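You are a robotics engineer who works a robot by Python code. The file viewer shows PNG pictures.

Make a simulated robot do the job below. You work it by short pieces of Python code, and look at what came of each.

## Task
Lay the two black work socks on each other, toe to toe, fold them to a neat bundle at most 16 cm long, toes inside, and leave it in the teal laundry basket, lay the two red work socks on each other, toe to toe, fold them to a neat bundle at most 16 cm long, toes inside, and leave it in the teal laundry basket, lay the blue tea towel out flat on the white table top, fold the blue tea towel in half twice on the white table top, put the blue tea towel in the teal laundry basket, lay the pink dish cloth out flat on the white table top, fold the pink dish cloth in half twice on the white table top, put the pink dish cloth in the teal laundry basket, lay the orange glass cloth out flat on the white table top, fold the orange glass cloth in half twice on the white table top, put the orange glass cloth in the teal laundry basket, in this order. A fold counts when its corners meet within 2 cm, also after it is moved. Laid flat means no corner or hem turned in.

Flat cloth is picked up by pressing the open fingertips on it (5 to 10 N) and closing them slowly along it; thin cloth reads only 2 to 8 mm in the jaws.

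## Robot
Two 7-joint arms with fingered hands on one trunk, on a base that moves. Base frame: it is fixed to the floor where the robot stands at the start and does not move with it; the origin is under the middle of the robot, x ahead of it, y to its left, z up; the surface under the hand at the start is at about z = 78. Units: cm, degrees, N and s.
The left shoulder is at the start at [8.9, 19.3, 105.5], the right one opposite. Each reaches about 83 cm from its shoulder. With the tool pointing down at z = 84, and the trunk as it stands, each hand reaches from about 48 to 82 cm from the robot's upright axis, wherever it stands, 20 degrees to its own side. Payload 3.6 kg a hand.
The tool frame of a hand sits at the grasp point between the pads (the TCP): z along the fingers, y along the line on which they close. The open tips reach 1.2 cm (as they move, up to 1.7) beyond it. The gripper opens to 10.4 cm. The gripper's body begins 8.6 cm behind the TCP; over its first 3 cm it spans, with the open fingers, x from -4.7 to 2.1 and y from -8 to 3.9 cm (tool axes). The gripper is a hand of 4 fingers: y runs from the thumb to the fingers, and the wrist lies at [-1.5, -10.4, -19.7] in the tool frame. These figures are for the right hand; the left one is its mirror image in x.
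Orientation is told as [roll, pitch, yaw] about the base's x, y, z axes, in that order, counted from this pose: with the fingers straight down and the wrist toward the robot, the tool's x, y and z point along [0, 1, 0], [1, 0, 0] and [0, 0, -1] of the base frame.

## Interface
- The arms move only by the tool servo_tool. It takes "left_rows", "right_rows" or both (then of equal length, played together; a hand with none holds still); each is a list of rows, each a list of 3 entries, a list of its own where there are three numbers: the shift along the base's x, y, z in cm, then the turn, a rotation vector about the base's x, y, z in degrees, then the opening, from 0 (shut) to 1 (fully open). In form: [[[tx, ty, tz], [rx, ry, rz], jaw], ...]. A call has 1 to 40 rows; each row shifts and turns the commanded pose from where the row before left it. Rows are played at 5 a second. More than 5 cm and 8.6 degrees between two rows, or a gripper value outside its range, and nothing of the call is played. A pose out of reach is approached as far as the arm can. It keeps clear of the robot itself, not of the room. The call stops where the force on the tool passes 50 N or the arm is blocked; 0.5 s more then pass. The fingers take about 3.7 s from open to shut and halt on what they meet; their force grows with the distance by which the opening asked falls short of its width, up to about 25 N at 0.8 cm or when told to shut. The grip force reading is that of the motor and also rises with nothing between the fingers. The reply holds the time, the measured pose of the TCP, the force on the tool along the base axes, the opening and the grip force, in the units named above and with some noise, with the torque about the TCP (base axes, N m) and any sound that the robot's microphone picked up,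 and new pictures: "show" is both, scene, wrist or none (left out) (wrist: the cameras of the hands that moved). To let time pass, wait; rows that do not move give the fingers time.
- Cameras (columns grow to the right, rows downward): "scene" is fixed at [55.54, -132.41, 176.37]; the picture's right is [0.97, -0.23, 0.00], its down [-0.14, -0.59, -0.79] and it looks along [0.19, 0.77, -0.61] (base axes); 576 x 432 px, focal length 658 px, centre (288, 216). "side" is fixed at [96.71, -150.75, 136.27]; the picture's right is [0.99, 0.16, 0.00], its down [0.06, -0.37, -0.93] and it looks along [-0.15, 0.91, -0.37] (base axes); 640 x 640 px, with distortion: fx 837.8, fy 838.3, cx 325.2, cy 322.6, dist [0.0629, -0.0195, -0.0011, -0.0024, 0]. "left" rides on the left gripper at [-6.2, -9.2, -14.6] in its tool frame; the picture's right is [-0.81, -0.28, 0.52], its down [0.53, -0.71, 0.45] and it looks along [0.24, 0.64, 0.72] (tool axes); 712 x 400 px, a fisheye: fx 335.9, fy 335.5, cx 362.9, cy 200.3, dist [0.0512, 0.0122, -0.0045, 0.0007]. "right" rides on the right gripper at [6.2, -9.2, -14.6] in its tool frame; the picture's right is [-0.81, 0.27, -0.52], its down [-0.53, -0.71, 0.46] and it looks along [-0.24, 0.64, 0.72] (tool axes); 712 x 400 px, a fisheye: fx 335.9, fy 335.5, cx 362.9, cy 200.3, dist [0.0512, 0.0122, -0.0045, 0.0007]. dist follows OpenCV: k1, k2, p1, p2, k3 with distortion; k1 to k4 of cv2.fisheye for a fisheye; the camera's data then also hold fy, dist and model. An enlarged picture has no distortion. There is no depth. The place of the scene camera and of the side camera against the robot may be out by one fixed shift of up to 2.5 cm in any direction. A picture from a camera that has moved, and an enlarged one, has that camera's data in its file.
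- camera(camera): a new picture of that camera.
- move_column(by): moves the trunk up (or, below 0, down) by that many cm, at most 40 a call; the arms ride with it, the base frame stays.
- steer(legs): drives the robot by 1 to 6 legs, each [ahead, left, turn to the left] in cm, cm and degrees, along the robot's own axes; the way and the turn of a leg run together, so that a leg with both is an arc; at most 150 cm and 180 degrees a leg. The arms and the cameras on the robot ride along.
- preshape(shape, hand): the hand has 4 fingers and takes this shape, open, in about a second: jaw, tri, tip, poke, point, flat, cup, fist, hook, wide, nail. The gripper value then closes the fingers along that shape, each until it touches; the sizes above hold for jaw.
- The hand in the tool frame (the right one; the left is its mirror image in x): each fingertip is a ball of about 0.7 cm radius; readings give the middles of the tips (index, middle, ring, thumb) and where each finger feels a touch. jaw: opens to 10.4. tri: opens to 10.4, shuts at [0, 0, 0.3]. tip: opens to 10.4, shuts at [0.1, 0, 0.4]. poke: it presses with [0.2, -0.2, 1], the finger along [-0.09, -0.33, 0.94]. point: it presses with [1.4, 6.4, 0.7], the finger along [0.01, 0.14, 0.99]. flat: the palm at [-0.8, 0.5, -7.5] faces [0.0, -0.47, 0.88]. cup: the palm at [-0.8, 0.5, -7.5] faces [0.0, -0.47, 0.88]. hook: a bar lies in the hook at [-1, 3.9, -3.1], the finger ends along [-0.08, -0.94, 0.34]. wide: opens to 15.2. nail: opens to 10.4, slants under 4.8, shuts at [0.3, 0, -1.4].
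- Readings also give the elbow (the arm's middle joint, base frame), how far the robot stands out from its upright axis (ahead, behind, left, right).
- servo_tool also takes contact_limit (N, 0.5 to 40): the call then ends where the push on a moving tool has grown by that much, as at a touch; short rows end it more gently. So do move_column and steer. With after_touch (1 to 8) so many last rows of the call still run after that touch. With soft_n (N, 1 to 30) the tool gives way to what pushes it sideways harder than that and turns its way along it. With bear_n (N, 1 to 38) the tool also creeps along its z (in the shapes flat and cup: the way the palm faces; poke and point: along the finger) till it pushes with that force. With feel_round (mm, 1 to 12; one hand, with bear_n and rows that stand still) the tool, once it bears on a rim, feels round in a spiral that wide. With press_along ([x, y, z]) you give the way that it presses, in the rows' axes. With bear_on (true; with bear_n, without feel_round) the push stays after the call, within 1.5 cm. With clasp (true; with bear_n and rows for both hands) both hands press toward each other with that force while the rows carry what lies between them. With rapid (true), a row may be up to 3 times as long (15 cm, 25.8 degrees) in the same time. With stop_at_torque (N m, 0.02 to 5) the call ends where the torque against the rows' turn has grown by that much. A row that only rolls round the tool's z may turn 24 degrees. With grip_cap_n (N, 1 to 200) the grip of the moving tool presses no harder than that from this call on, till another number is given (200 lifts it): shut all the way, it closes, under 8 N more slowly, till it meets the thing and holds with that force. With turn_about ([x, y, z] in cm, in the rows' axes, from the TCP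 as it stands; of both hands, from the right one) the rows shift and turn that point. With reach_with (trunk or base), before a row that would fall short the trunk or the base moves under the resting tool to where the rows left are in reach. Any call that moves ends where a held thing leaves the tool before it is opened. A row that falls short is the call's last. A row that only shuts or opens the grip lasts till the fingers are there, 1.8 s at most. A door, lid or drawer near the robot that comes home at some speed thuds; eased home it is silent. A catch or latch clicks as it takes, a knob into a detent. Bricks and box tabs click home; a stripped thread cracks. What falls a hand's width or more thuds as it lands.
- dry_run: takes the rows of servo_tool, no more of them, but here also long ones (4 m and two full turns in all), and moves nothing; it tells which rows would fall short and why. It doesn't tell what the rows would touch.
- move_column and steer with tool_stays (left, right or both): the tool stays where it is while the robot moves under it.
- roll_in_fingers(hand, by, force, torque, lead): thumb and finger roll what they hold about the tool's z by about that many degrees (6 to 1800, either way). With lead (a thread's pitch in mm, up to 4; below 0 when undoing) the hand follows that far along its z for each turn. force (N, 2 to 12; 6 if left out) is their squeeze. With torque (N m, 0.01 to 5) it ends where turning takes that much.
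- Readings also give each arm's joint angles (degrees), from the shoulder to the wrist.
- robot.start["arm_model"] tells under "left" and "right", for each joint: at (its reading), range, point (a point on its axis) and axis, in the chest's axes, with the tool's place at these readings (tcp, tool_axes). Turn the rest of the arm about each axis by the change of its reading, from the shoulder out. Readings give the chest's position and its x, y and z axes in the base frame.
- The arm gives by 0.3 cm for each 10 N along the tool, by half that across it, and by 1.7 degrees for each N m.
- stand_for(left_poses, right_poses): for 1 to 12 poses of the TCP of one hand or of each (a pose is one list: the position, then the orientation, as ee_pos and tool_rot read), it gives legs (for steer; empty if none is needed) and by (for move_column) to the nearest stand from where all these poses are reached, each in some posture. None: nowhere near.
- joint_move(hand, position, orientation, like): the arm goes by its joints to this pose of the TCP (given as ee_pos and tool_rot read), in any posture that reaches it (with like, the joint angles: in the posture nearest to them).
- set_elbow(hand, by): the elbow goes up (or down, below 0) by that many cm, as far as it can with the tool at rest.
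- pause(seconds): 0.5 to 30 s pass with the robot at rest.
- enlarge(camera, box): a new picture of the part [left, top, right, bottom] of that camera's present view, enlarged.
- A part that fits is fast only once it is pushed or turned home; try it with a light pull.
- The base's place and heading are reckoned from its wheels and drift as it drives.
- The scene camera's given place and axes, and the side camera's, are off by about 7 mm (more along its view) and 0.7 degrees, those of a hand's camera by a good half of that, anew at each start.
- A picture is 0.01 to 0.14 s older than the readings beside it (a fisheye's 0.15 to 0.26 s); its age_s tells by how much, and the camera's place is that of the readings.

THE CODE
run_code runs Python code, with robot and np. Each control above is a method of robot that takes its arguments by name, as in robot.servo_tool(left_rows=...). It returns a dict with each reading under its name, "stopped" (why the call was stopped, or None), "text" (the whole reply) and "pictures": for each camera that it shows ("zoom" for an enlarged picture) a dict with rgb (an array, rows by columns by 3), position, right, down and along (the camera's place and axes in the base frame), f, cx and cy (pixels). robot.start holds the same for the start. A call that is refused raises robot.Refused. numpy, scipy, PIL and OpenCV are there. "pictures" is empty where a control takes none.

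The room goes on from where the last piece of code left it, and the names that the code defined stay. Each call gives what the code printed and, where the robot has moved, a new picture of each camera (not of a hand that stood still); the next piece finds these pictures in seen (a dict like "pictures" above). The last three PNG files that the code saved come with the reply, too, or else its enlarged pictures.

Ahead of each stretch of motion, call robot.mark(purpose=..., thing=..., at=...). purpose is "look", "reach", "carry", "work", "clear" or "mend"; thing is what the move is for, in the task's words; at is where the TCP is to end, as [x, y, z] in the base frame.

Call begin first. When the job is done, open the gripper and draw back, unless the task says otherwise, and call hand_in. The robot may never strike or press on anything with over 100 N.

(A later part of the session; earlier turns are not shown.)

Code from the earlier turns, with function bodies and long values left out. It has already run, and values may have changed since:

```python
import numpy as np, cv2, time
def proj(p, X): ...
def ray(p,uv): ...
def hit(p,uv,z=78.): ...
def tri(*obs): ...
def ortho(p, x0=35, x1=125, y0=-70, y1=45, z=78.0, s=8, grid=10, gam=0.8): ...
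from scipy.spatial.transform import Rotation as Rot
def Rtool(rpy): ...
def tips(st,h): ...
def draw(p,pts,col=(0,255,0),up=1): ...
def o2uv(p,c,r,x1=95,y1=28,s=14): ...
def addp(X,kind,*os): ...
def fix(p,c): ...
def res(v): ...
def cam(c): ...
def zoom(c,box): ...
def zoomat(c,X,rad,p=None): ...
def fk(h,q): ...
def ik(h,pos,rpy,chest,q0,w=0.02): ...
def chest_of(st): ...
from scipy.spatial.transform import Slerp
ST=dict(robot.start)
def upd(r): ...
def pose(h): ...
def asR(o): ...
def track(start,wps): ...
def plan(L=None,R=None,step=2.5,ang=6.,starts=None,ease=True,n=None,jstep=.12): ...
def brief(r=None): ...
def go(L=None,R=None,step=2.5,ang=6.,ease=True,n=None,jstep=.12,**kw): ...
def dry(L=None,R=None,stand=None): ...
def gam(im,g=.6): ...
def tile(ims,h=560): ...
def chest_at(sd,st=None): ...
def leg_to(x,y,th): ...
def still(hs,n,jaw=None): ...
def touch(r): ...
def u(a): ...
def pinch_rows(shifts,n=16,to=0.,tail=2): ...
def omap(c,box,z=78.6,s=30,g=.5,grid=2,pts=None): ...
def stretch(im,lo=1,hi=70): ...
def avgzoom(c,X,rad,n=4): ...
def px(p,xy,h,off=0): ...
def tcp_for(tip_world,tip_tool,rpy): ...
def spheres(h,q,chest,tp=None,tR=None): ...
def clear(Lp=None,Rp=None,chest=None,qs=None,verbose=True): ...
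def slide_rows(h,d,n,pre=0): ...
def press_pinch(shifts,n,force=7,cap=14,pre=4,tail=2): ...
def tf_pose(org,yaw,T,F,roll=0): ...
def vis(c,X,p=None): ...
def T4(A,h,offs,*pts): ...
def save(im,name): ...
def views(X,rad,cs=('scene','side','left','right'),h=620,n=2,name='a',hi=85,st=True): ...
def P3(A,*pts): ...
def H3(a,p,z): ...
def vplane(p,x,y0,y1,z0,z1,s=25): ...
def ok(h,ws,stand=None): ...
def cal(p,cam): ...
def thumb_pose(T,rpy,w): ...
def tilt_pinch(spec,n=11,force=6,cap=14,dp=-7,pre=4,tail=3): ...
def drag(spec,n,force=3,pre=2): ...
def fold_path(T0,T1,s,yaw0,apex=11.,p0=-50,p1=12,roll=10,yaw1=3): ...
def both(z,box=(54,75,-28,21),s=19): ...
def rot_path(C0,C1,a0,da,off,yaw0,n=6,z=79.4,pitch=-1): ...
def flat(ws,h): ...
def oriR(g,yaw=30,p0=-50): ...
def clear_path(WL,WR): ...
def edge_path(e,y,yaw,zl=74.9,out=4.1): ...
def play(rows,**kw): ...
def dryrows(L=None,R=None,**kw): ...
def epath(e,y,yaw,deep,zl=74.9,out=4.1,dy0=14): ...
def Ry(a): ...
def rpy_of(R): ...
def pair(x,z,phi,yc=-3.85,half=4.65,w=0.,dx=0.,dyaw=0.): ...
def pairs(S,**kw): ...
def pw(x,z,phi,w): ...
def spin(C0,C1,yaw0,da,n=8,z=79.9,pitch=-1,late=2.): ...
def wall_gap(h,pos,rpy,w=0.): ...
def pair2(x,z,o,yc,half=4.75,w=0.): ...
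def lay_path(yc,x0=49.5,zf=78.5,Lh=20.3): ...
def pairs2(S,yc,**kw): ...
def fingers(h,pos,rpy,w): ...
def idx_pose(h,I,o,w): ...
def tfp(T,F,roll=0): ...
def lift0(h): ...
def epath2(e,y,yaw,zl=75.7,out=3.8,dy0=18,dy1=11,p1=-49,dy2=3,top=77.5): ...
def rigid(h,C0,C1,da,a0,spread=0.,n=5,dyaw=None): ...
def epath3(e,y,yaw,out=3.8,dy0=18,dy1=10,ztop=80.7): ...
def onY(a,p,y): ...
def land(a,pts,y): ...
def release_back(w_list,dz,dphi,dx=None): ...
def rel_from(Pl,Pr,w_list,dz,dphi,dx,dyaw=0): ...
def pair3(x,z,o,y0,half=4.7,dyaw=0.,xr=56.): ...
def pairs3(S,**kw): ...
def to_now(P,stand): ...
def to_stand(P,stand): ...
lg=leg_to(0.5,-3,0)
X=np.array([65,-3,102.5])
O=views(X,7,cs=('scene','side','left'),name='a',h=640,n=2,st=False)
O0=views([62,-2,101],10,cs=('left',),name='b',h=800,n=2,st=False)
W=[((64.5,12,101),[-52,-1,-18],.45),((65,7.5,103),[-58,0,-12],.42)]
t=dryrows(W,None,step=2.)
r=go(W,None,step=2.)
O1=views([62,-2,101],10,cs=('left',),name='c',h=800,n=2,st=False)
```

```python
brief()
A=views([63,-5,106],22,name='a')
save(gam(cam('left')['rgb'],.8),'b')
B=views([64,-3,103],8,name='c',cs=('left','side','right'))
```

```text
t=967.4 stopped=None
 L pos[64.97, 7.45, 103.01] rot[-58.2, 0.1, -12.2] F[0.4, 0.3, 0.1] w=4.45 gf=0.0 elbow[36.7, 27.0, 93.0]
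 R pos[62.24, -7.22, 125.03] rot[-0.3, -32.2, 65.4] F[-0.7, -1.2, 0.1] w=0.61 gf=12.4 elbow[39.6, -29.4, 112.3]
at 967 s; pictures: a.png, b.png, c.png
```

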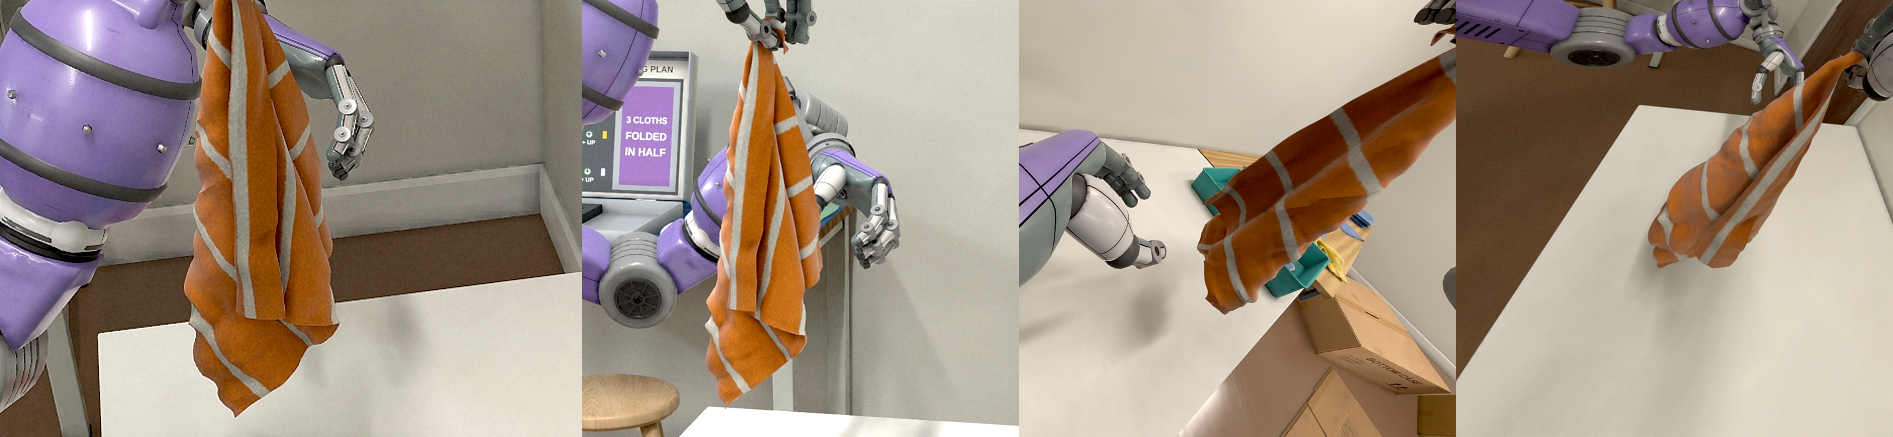

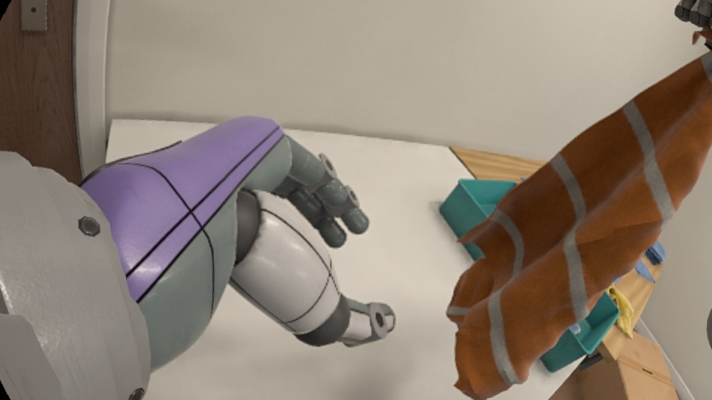

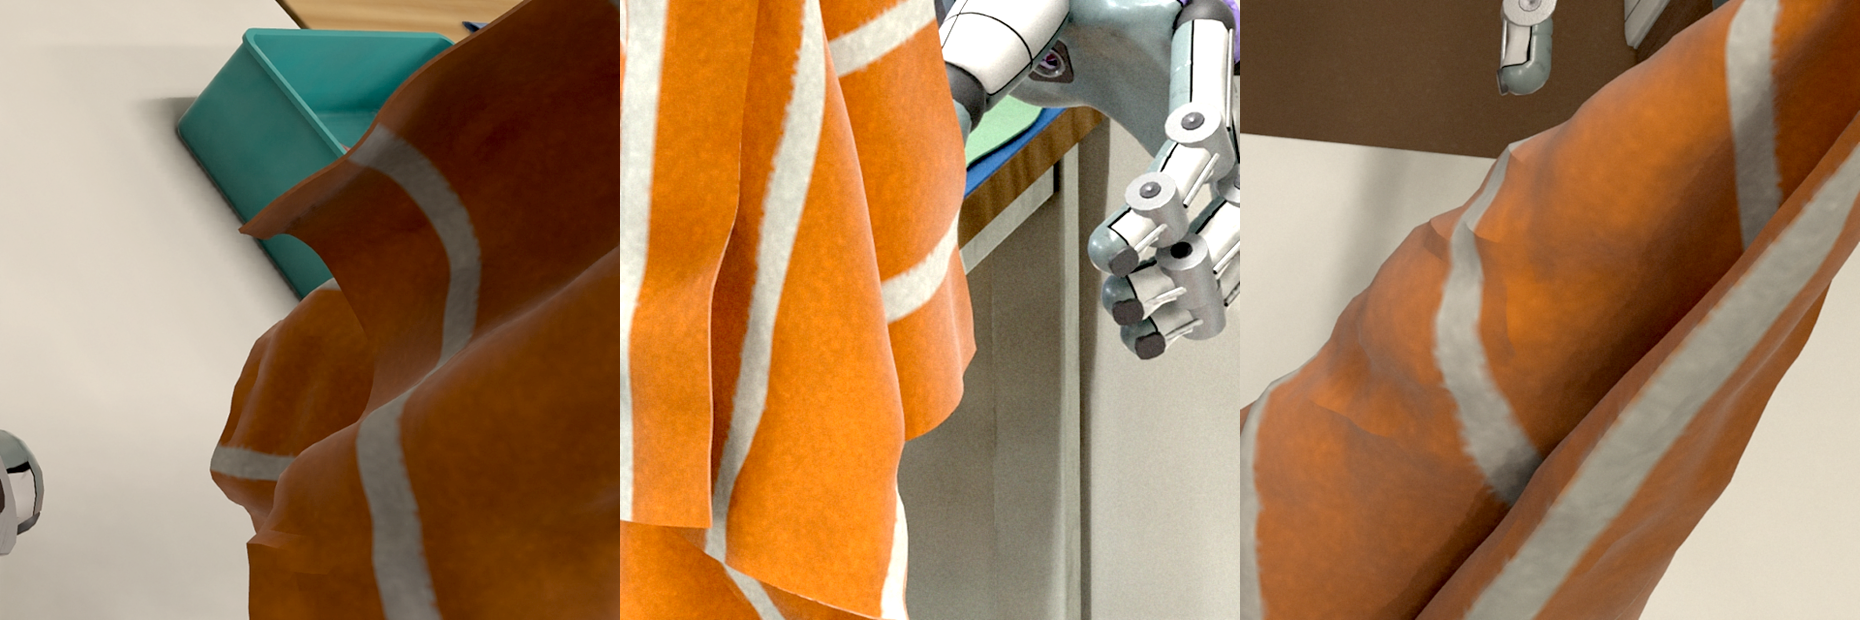

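```python
print('C tip',P3(B,(240,230),(975,350),None))
print('stripe edge',P3(B,(362,145),(958,235),None))
print('C tip 2view',P3([O0[0],O1[0]],(284,297),(1222,174)))
print('near fold',P3([O0[0],O1[0]],(381,524),(1229,495)))
print('near fold L/R',P3(B,(248,543),None,(1432,222)))
print('near stripe L/R',P3(B,(370,420),None,(1512,148)))
for o in ([-58,0,-12],):
    print(fingers('left',[64.8,-3,103.3],o,4.45)); print(fingers('left',[64.8,-3,103.3],o,0.))
    print(Rtool(o).round(2))
print(ST['left_fingertips'])
```

```text
C tip (array([ 65.18,  -2.3 , 102.55]), [0.11, 0.11])
stripe edge (array([ 64.97,  -3.36, 105.68]), [0.05, 0.05])
C tip 2view (array([ 65.83,  -3.98, 101.41]), [0.02, 0.02])
near fold (array([60.  , -1.42, 98.26]), [0.04, 0.04])
near fold L/R (array([ 59.56,   2.53, 101.86]), [0.02, 0.02])
near stripe L/R (array([ 60.11,   2.41, 105.49]), [0.21, 0.21])
[[ 67.5  -4.3 103.6]
 [ 67.7  -3.4 102.2]
 [ 68.1  -2.2 101. ]
 [ 61.8  -2.6 103.1]
 [ 70.    0.5 102.5]]
[[ 65.3  -3.8 103.6]
 [ 65.5  -2.9 102.2]
 [ 65.9  -1.7 101. ]
 [ 64.   -3.1 103.1]
 [ 68.7   0.8 102.5]]
[[ 0.11  0.98 -0.18]
 [ 0.52 -0.21 -0.83]
 [-0.85  0.   -0.53]]
[[-0.54, 2.89, 0.41], [1.14, 2.88, 0.35], [2.69, 3.02, 0.09], [0.0, -3.01, 0.27]]
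at 967 s; pictures: none, as the robot has not moved
```

```python
WL=[((65.3,1.5,103.6),[-58,0,-16],.37),((64.6,-3.9,103.6),[-58,0,-17],.35)]
print(dryrows(L=WL,step=1.6))
clear_path(WL,[(ST['right_ee_pos'],ST['right_tool_rot'])]*2)
robot.mark(purpose='reach',thing='orange glass cloth',at=[64.6,-3.9,103.6])
r=go(L=WL,step=1.6); touch(r)
B=views([64,-3,103],7,name='c',cs=('left','side','scene','right'))
save(gam(cam('right')['rgb'],.8),'b')
```

```text
N=9 every row is in reach
(18.1, 'cam', 'fingers') (14.2, 'cam', 'fingers') 
t=969.5 stopped=None
 L pos[64.61, -3.88, 103.56] rot[-57.7, -0.4, -16.6] F[0.3, 0.4, 0.1] w=3.67 gf=0.0 elbow[38.6, 21.7, 93.7]
 R pos[62.24, -7.23, 125.03] rot[-0.3, -32.2, 65.4] F[-0.8, -1.4, -0.1] w=0.61 gf=12.0 elbow[39.6, -29.4, 112.3]
   left_fingertips: [[-0.59, 2.53, 0.43], [1.09, 2.49, 0.44], [2.64, 2.63, -0.01], [0.05, -2.69, 0.3]]
   right_fingertips: [[0.61, 0.96, 0.4], [-1.06, 0.86, 0.35], [-2.69, 0.59, 0.12], [0.06, -0.41, 0.09]]
at 970 s; pictures: scene, left, side, c.png, b.png
```

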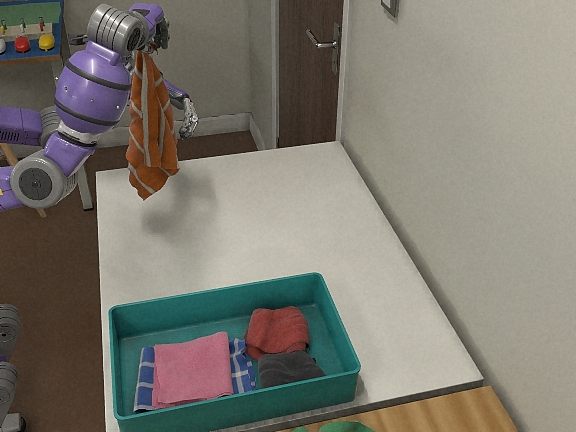

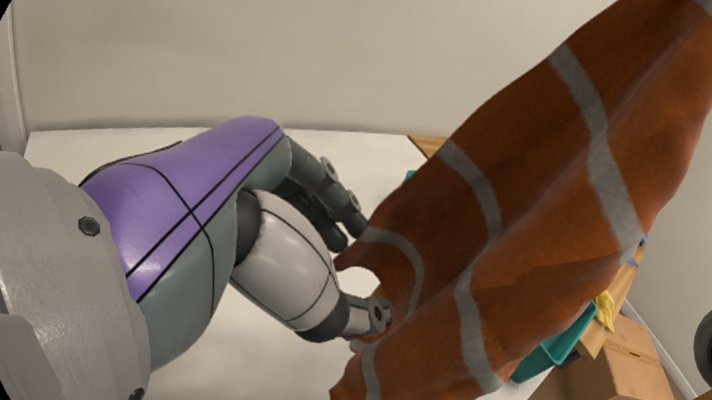

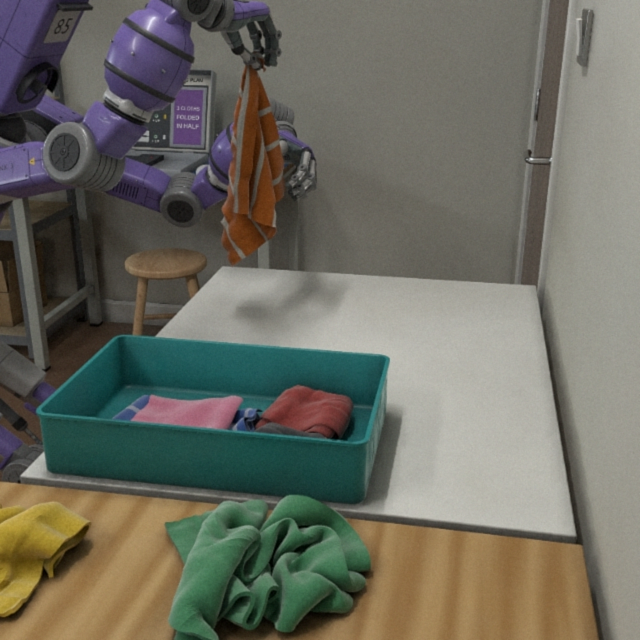

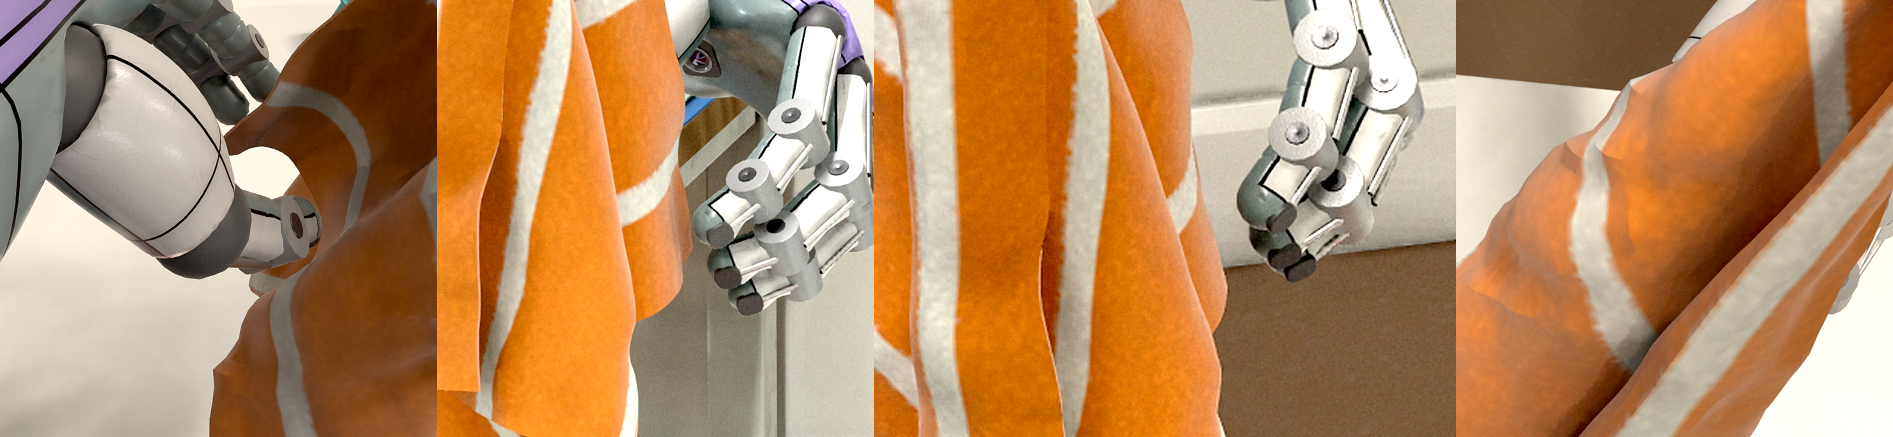

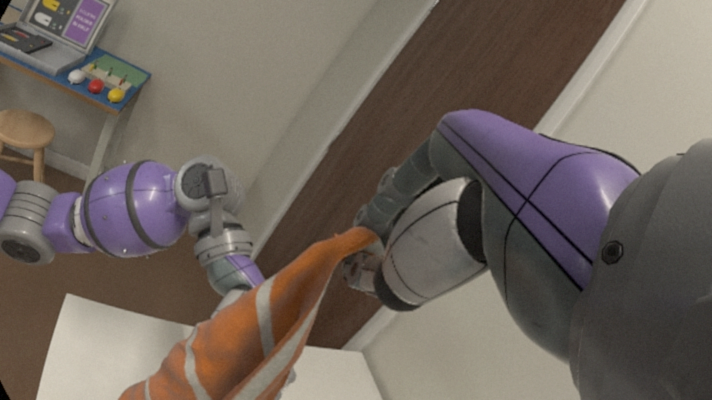

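```python
brief()
B=views([64.5,-3.5,103.3],4.5,name='c',cs=('left','side'),h=850)
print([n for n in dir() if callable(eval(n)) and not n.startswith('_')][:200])
```

```text
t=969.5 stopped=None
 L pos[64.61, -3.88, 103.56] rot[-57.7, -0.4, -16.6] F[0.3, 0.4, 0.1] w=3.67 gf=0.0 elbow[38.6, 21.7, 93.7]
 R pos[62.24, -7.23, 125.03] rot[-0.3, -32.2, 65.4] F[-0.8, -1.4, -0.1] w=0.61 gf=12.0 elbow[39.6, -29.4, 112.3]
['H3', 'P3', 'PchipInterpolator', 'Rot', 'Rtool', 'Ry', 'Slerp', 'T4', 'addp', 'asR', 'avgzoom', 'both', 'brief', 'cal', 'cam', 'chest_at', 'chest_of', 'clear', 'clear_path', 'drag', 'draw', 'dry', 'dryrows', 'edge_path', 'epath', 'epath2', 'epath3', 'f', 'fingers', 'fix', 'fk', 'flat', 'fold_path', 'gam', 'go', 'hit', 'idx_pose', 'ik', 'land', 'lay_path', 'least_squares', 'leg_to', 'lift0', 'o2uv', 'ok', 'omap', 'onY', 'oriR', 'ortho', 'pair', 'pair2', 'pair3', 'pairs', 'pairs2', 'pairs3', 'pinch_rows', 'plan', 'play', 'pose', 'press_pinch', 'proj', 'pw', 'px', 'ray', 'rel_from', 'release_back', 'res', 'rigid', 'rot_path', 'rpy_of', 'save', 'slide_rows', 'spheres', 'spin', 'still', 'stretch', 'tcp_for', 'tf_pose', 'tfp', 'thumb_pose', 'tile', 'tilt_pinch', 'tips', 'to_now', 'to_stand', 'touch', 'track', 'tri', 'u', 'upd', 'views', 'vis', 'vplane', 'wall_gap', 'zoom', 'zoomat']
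at 970 s; pictures: c.png
```

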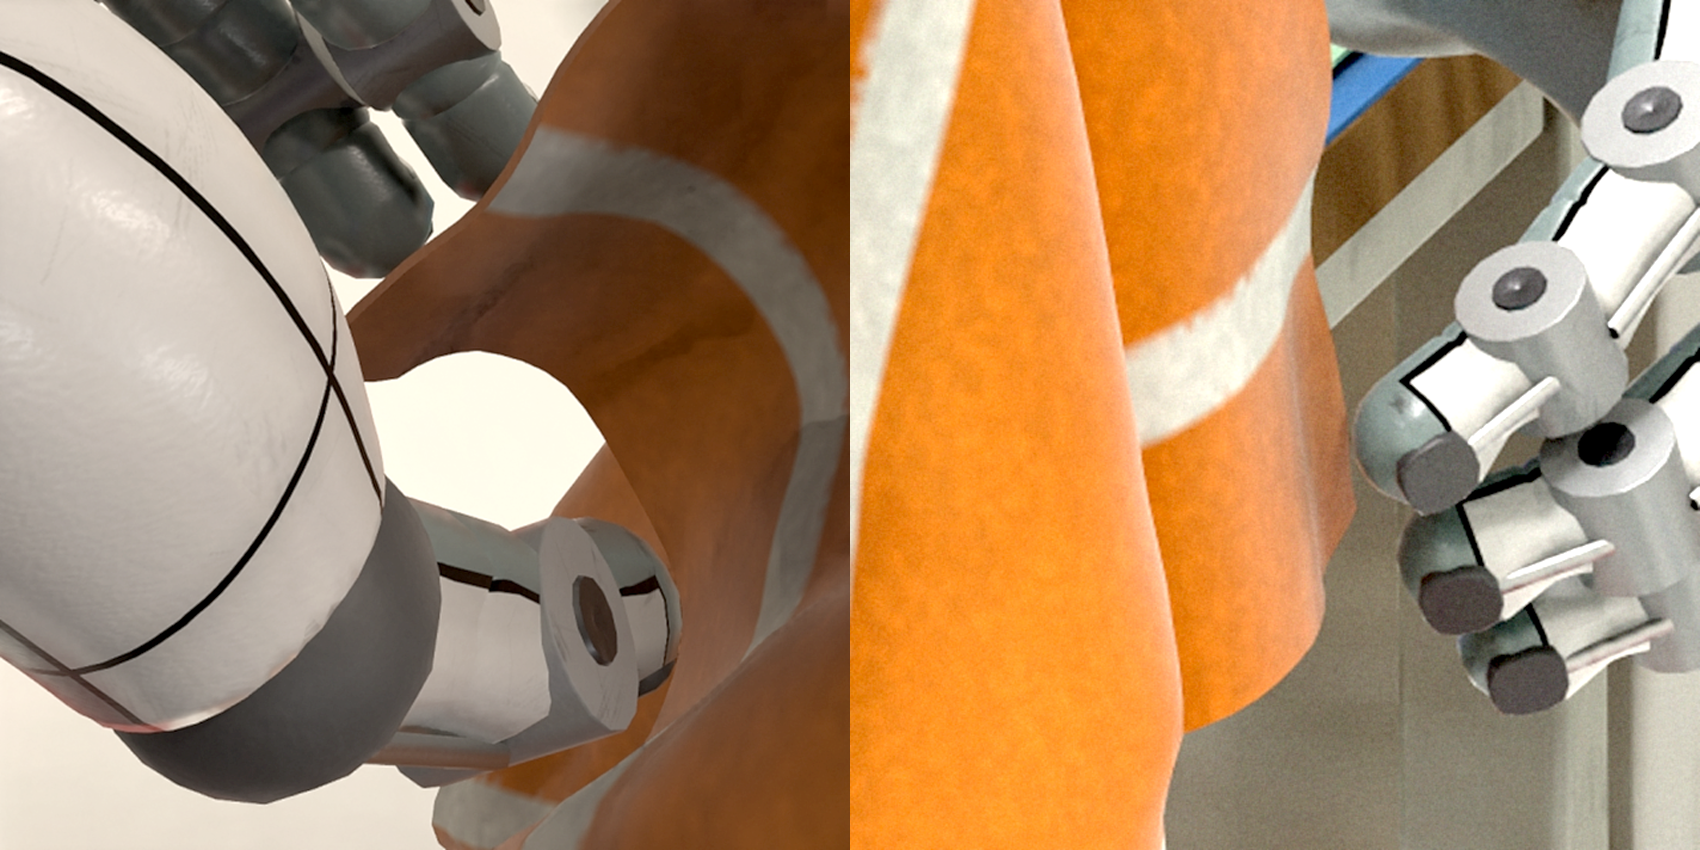

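```python
robot.mark(purpose='reach',thing='orange glass cloth',at=[65.0,-4.0,103.5])
rows=plan(L=[((65.0,-4.0,103.5),[-58,0,-17],0.)],jstep=.06,ease=False)
rows['left_rows']+=[[[0,0,0],[0,0,0],0.]]*3
r=play(rows,grip_cap_n=12); brief(); touch(r)
B=views([64.5,-3.5,103.3],4.5,name='c',cs=('left','side'),h=800)
C=views(ST['right_ee_pos'],5,name='b',cs=('right','side','scene','left'),h=600)
```

```text
t=971.8 stopped=None
 L pos[65.03, -3.94, 103.55] rot[-58.2, 0.2, -17.1] F[0.2, 0.1, 0.2] w=0.0 gf=11.7 elbow[38.8, 22.0, 94.3]
 R pos[62.24, -7.22, 125.03] rot[-0.3, -32.2, 65.4] F[-0.6, -1.5, -0.1] w=0.61 gf=11.9 elbow[39.6, -29.4, 112.3]
   left_fingertips: [[-0.81, 0.28, 0.38], [1.16, 0.21, 0.47], [2.76, 0.1, -0.03], [-0.09, -0.92, 0.46]]
   right_fingertips: [[0.61, 0.96, 0.4], [-1.06, 0.86, 0.35], [-2.69, 0.59, 0.12], [0.06, -0.41, 0.09]]
at 973 s; pictures: scene, left, side, c.png, b.png
```

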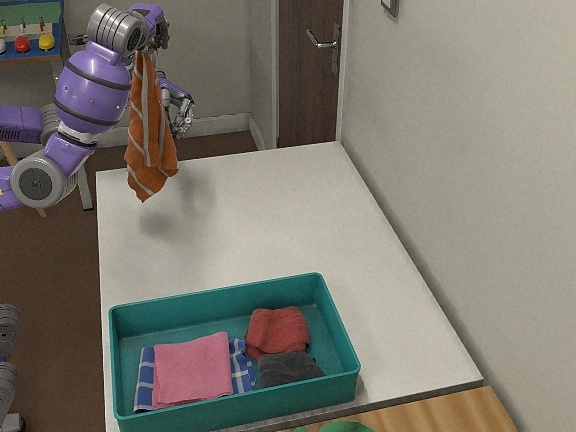

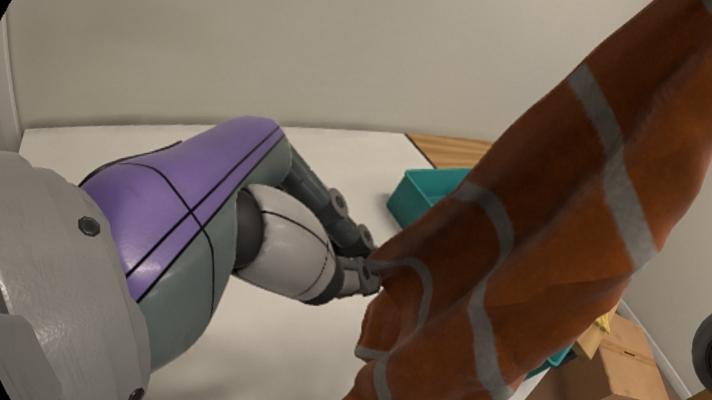

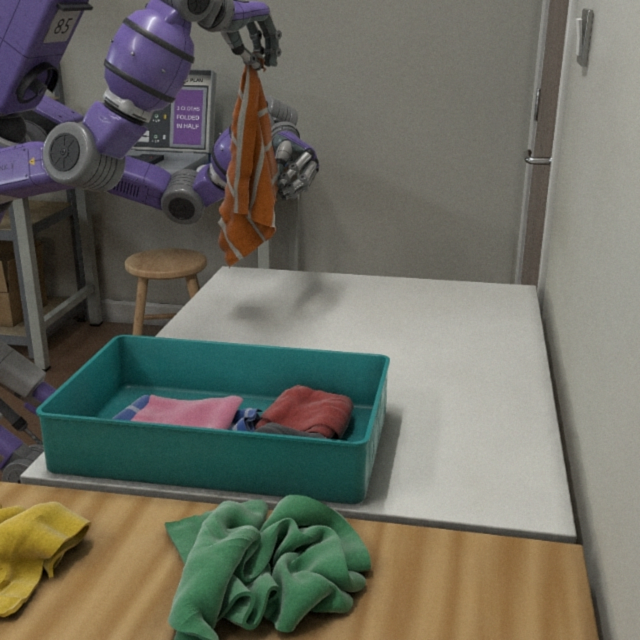

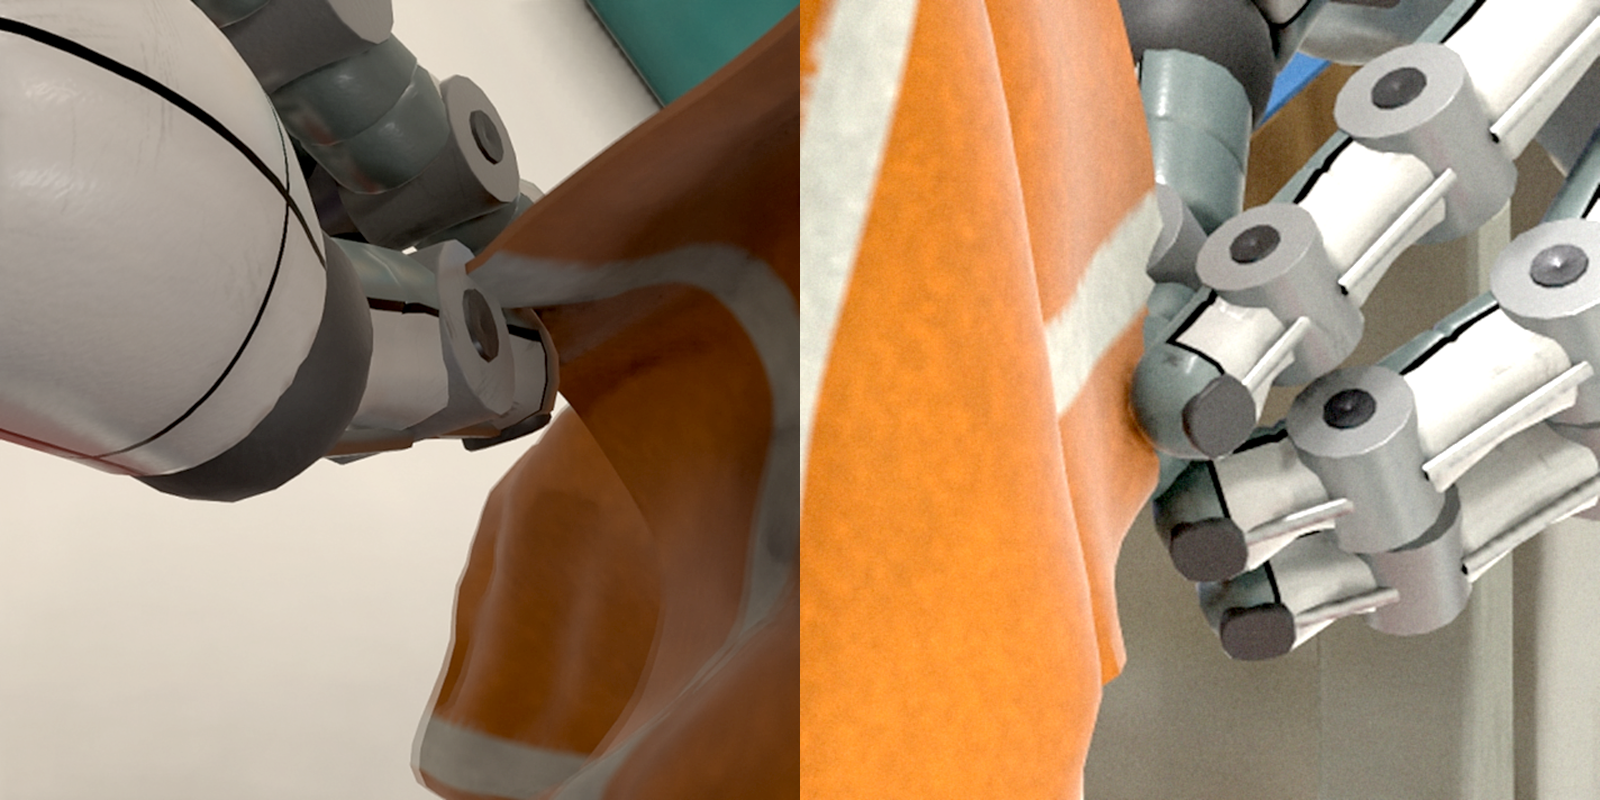

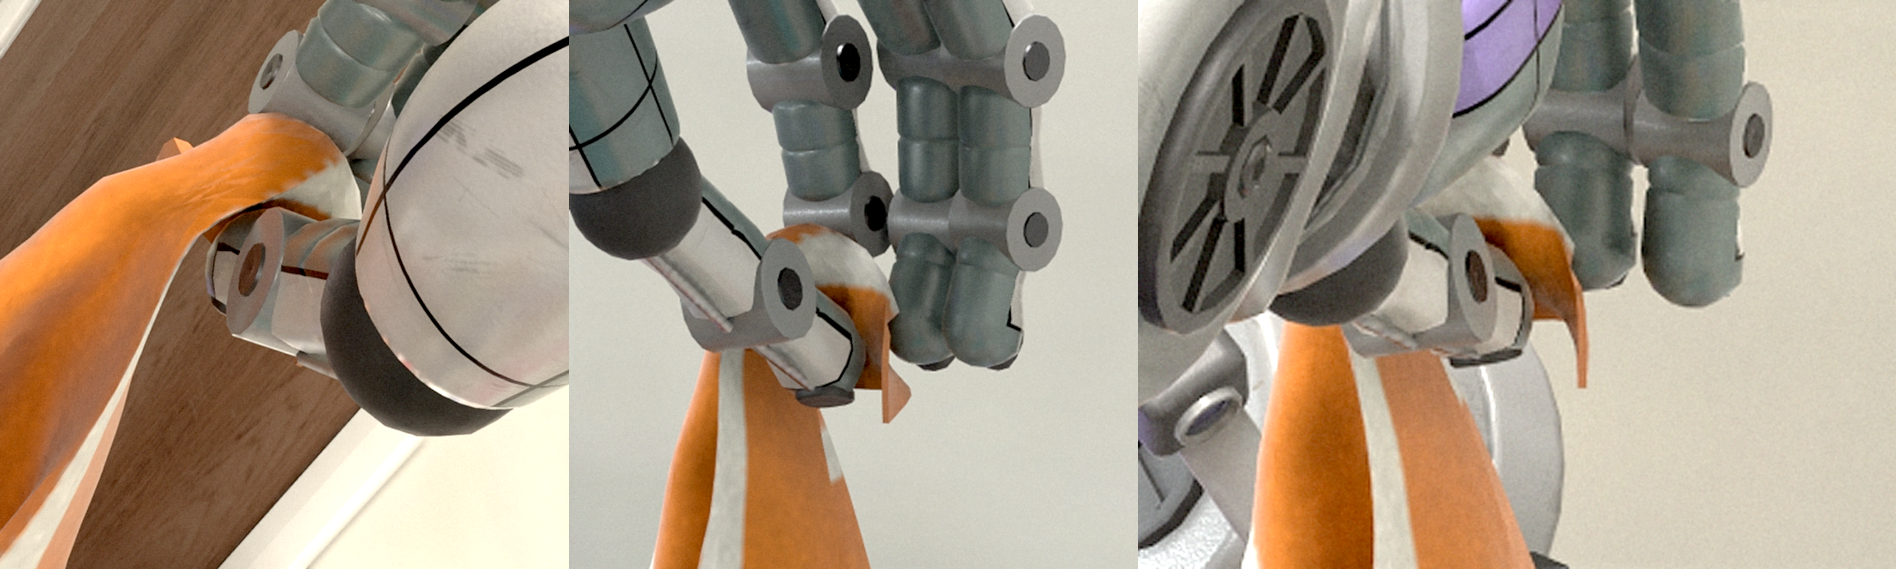

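```python
pl=np.array(ST['left_ee_pos']); pr=np.array(ST['right_ee_pos'])
c0=(pl+pr)/2; c1=np.array([69,-3.5,111.5]); d0=pl-pr
th0=np.degrees(np.arctan2(d0[1],-d0[2])); r0=np.linalg.norm(d0[1:])
sl=Slerp([0,1],Rot.from_matrix([asR(ST['left_tool_rot']),asR([0,-25,-15])])); sr=Slerp([0,1],Rot.from_matrix([asR(ST['right_tool_rot']),asR([0,-28,18])]))
WL=[];WR=[]
for f in (.2,.4,.6,.8,1.):
    th=np.radians(th0+(90-th0)*f); rr=r0+(24.0-r0)*f**2; c=c0+(c1-c0)*f
    d=np.array([d0[0]*(1-f),rr*np.sin(th),-rr*np.cos(th)])
    WL.append((c+d/2,rpy_of(sl(f).as_matrix()),0.)); WR.append((c-d/2,rpy_of(sr(f).as_matrix()),0.))
for a,b in zip(WL,WR): print(np.round(a[0],1),np.round(a[1]),np.round(b[0],1),np.round(b[1]))
print(dryrows(L=WL,R=WR,step=1.5,ang=4.5)); clear_path(WL,WR)
```

```text
[ 65.8  -0.6 103.8] [-47.  -4. -15.] [ 63.6  -9.8 123.6] [  0. -31.  56.]
[ 66.6   2.5 104.9] [-35. -10. -13.] [ 64.9 -12.  121.5] [  0. -31.  46.]
[ 67.4   5.2 106.6] [-24. -15. -13.] [ 66.3 -13.8 118.7] [  0. -30.  37.]
[ 68.2   7.2 108.8] [-12. -20. -13.] [ 67.6 -15.  115.3] [  0. -29.  27.]
[ 69.    8.5 111.5] [ -0. -25. -15.] [ 69.  -15.5 111.5] [ -0. -28.  18.]
N=16 every row is in reach
(16.2, 'cam', 'fingers') (18.2, 'knuckle', 'fingers') (18.0, 'knuckle', 'fingers') (17.7, 'fingers', 'fingers') (14.7, 'cam', 'cam')
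at 973 s; pictures: scene, side
```

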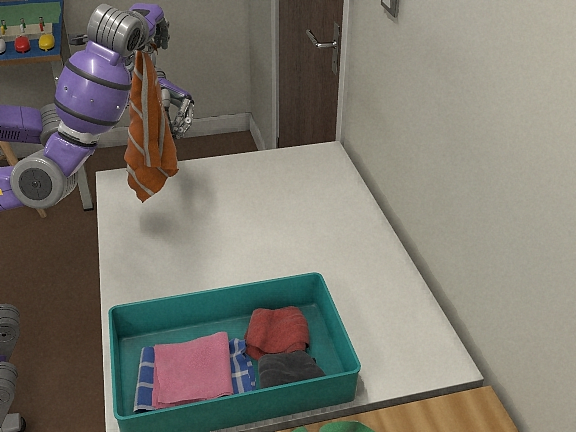

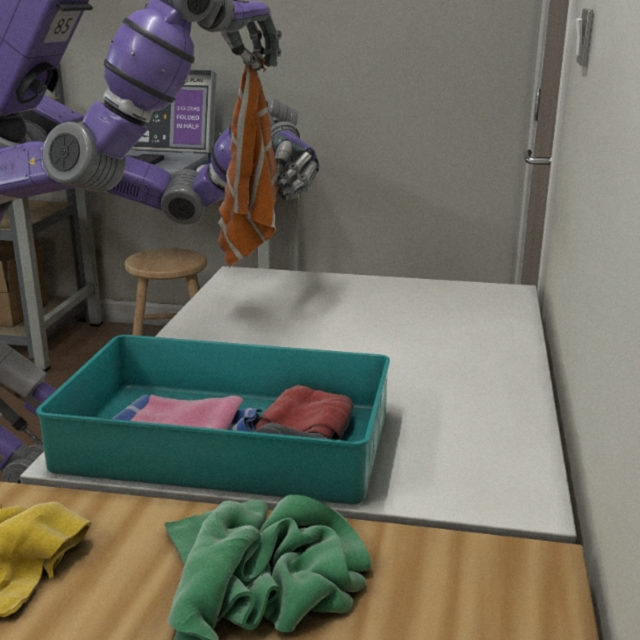

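```python
WL=[];WR=[]
for f,up in zip((.2,.4,.6,.8,1.),(.4,1.0,1.5,1.3,0.)):
    th=np.radians(th0+(90-th0)*f); rr=r0+(23.5-r0)*f**2; c=c0+(c1-c0)*f+[0,0,up]
    d=np.array([d0[0]*(1-f),rr*np.sin(th),-rr*np.cos(th)])
    WL.append((c+d/2,rpy_of(sl(f).as_matrix()),0.)); WR.append((c-d/2,rpy_of(sr(f).as_matrix()),0.))
robot.mark(purpose='work',thing='orange glass cloth',at=[69,-3.5,111.5])
r=go(L=WL,R=WR,step=1.3,ang=4.); touch(r)
A=views([69,-3.5,98],22,name='a',st=False)
```

```text
t=976.7 stopped=None
 L pos[69.03, 8.23, 111.46] rot[0.1, -24.7, -15.1] F[0.0, 0.2, -0.5] w=0.0 gf=11.7 elbow[39.1, 27.9, 103.2]
 R pos[69.0, -15.19, 111.48] rot[-0.1, -28.1, 18.0] F[-1.0, -1.0, 0.9] w=0.61 gf=12.0 elbow[38.0, -35.6, 102.3]
   left_fingertips: [[-0.81, 0.28, 0.38], [1.05, 0.05, 0.42], [2.65, 0.0, -0.04], [0.13, -0.68, 0.41]]
   right_fingertips: [[0.61, 0.96, 0.4], [-1.06, 0.86, 0.35], [-2.69, 0.59, 0.12], [0.06, -0.41, 0.09]]
at 979 s; pictures: scene, right, left, side, a.png
```

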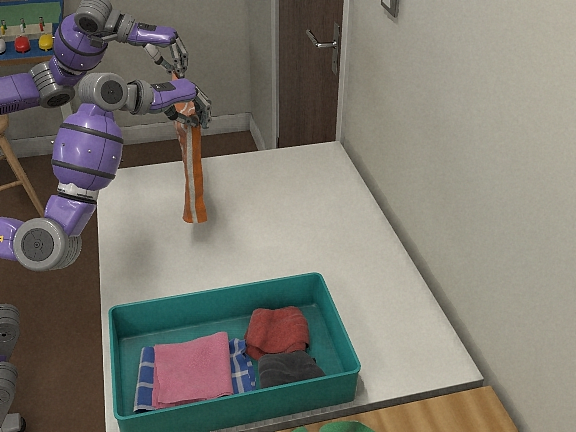

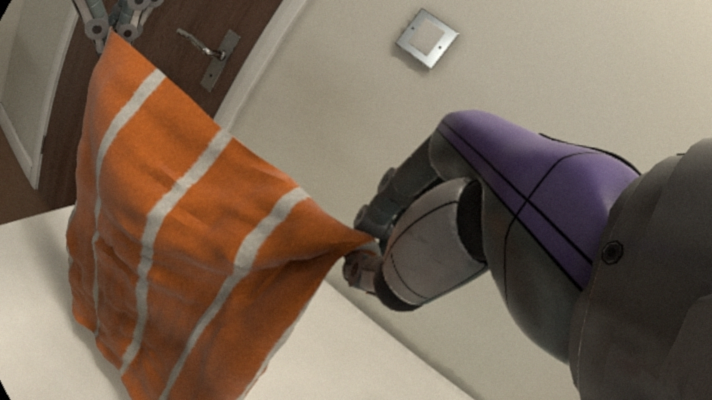

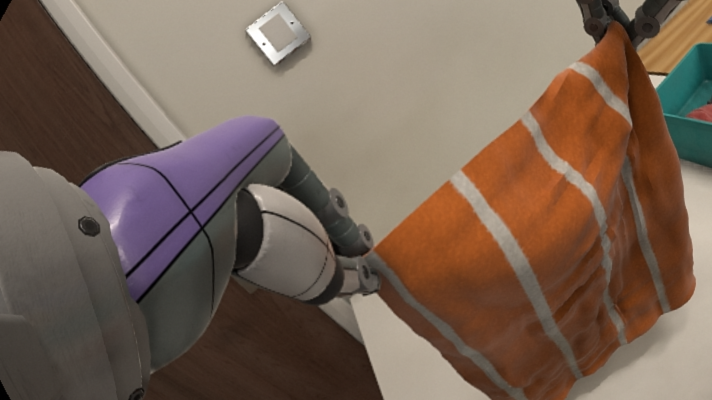

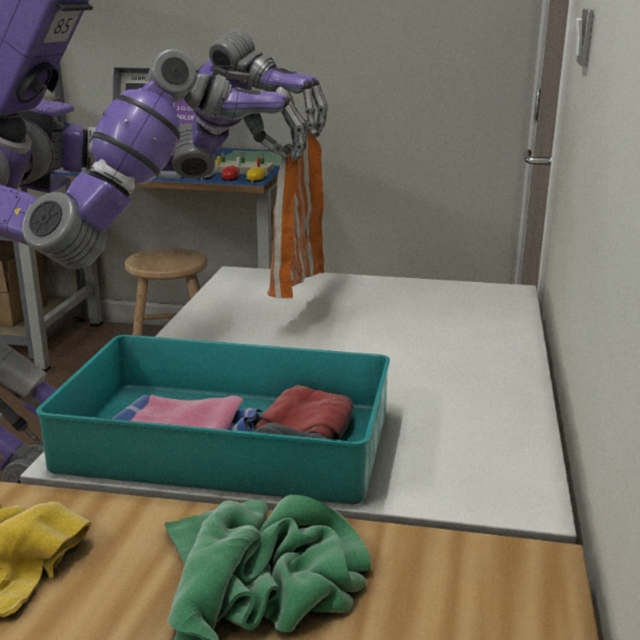

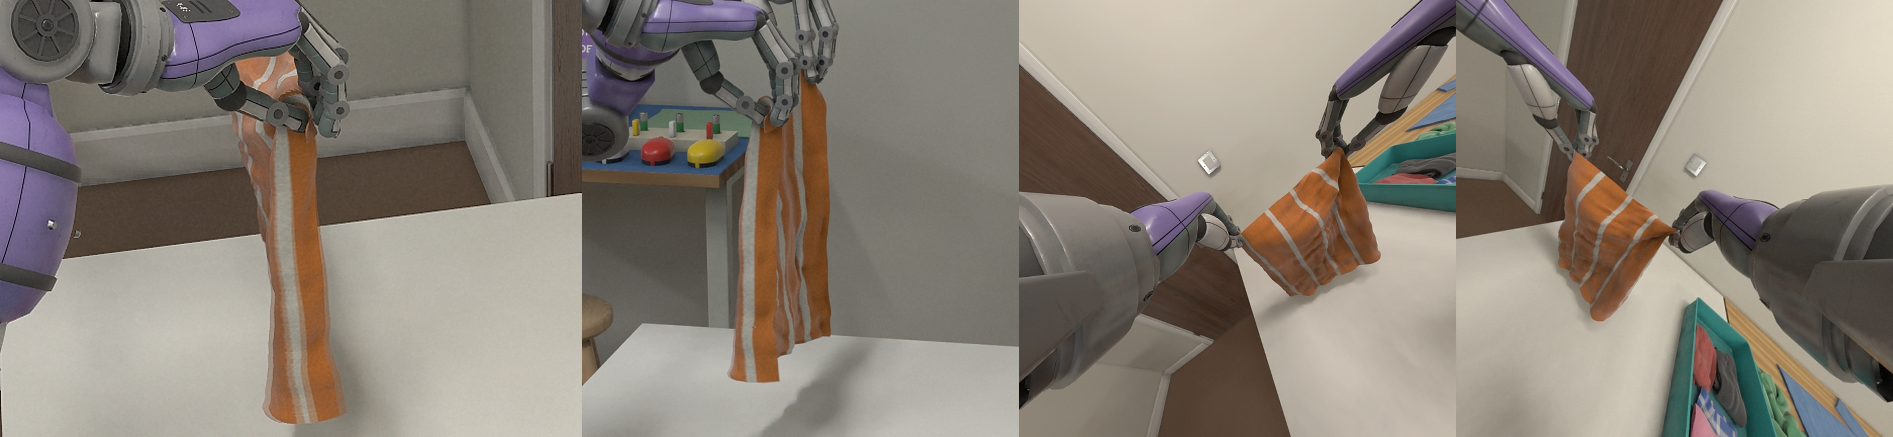

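```python
A=views([69,-3.5,98],17,name='a',cs=('left','right'),h=940,st=False)
B=views([69,-3.5,98],17,name='b',cs=('scene','side'),h=800,st=False)
C=views([69,-3.5,111],14,name='c',cs=('left','right'),h=900,st=False)
```

```text
at 979 s; pictures: a.png, b.png, c.png
```

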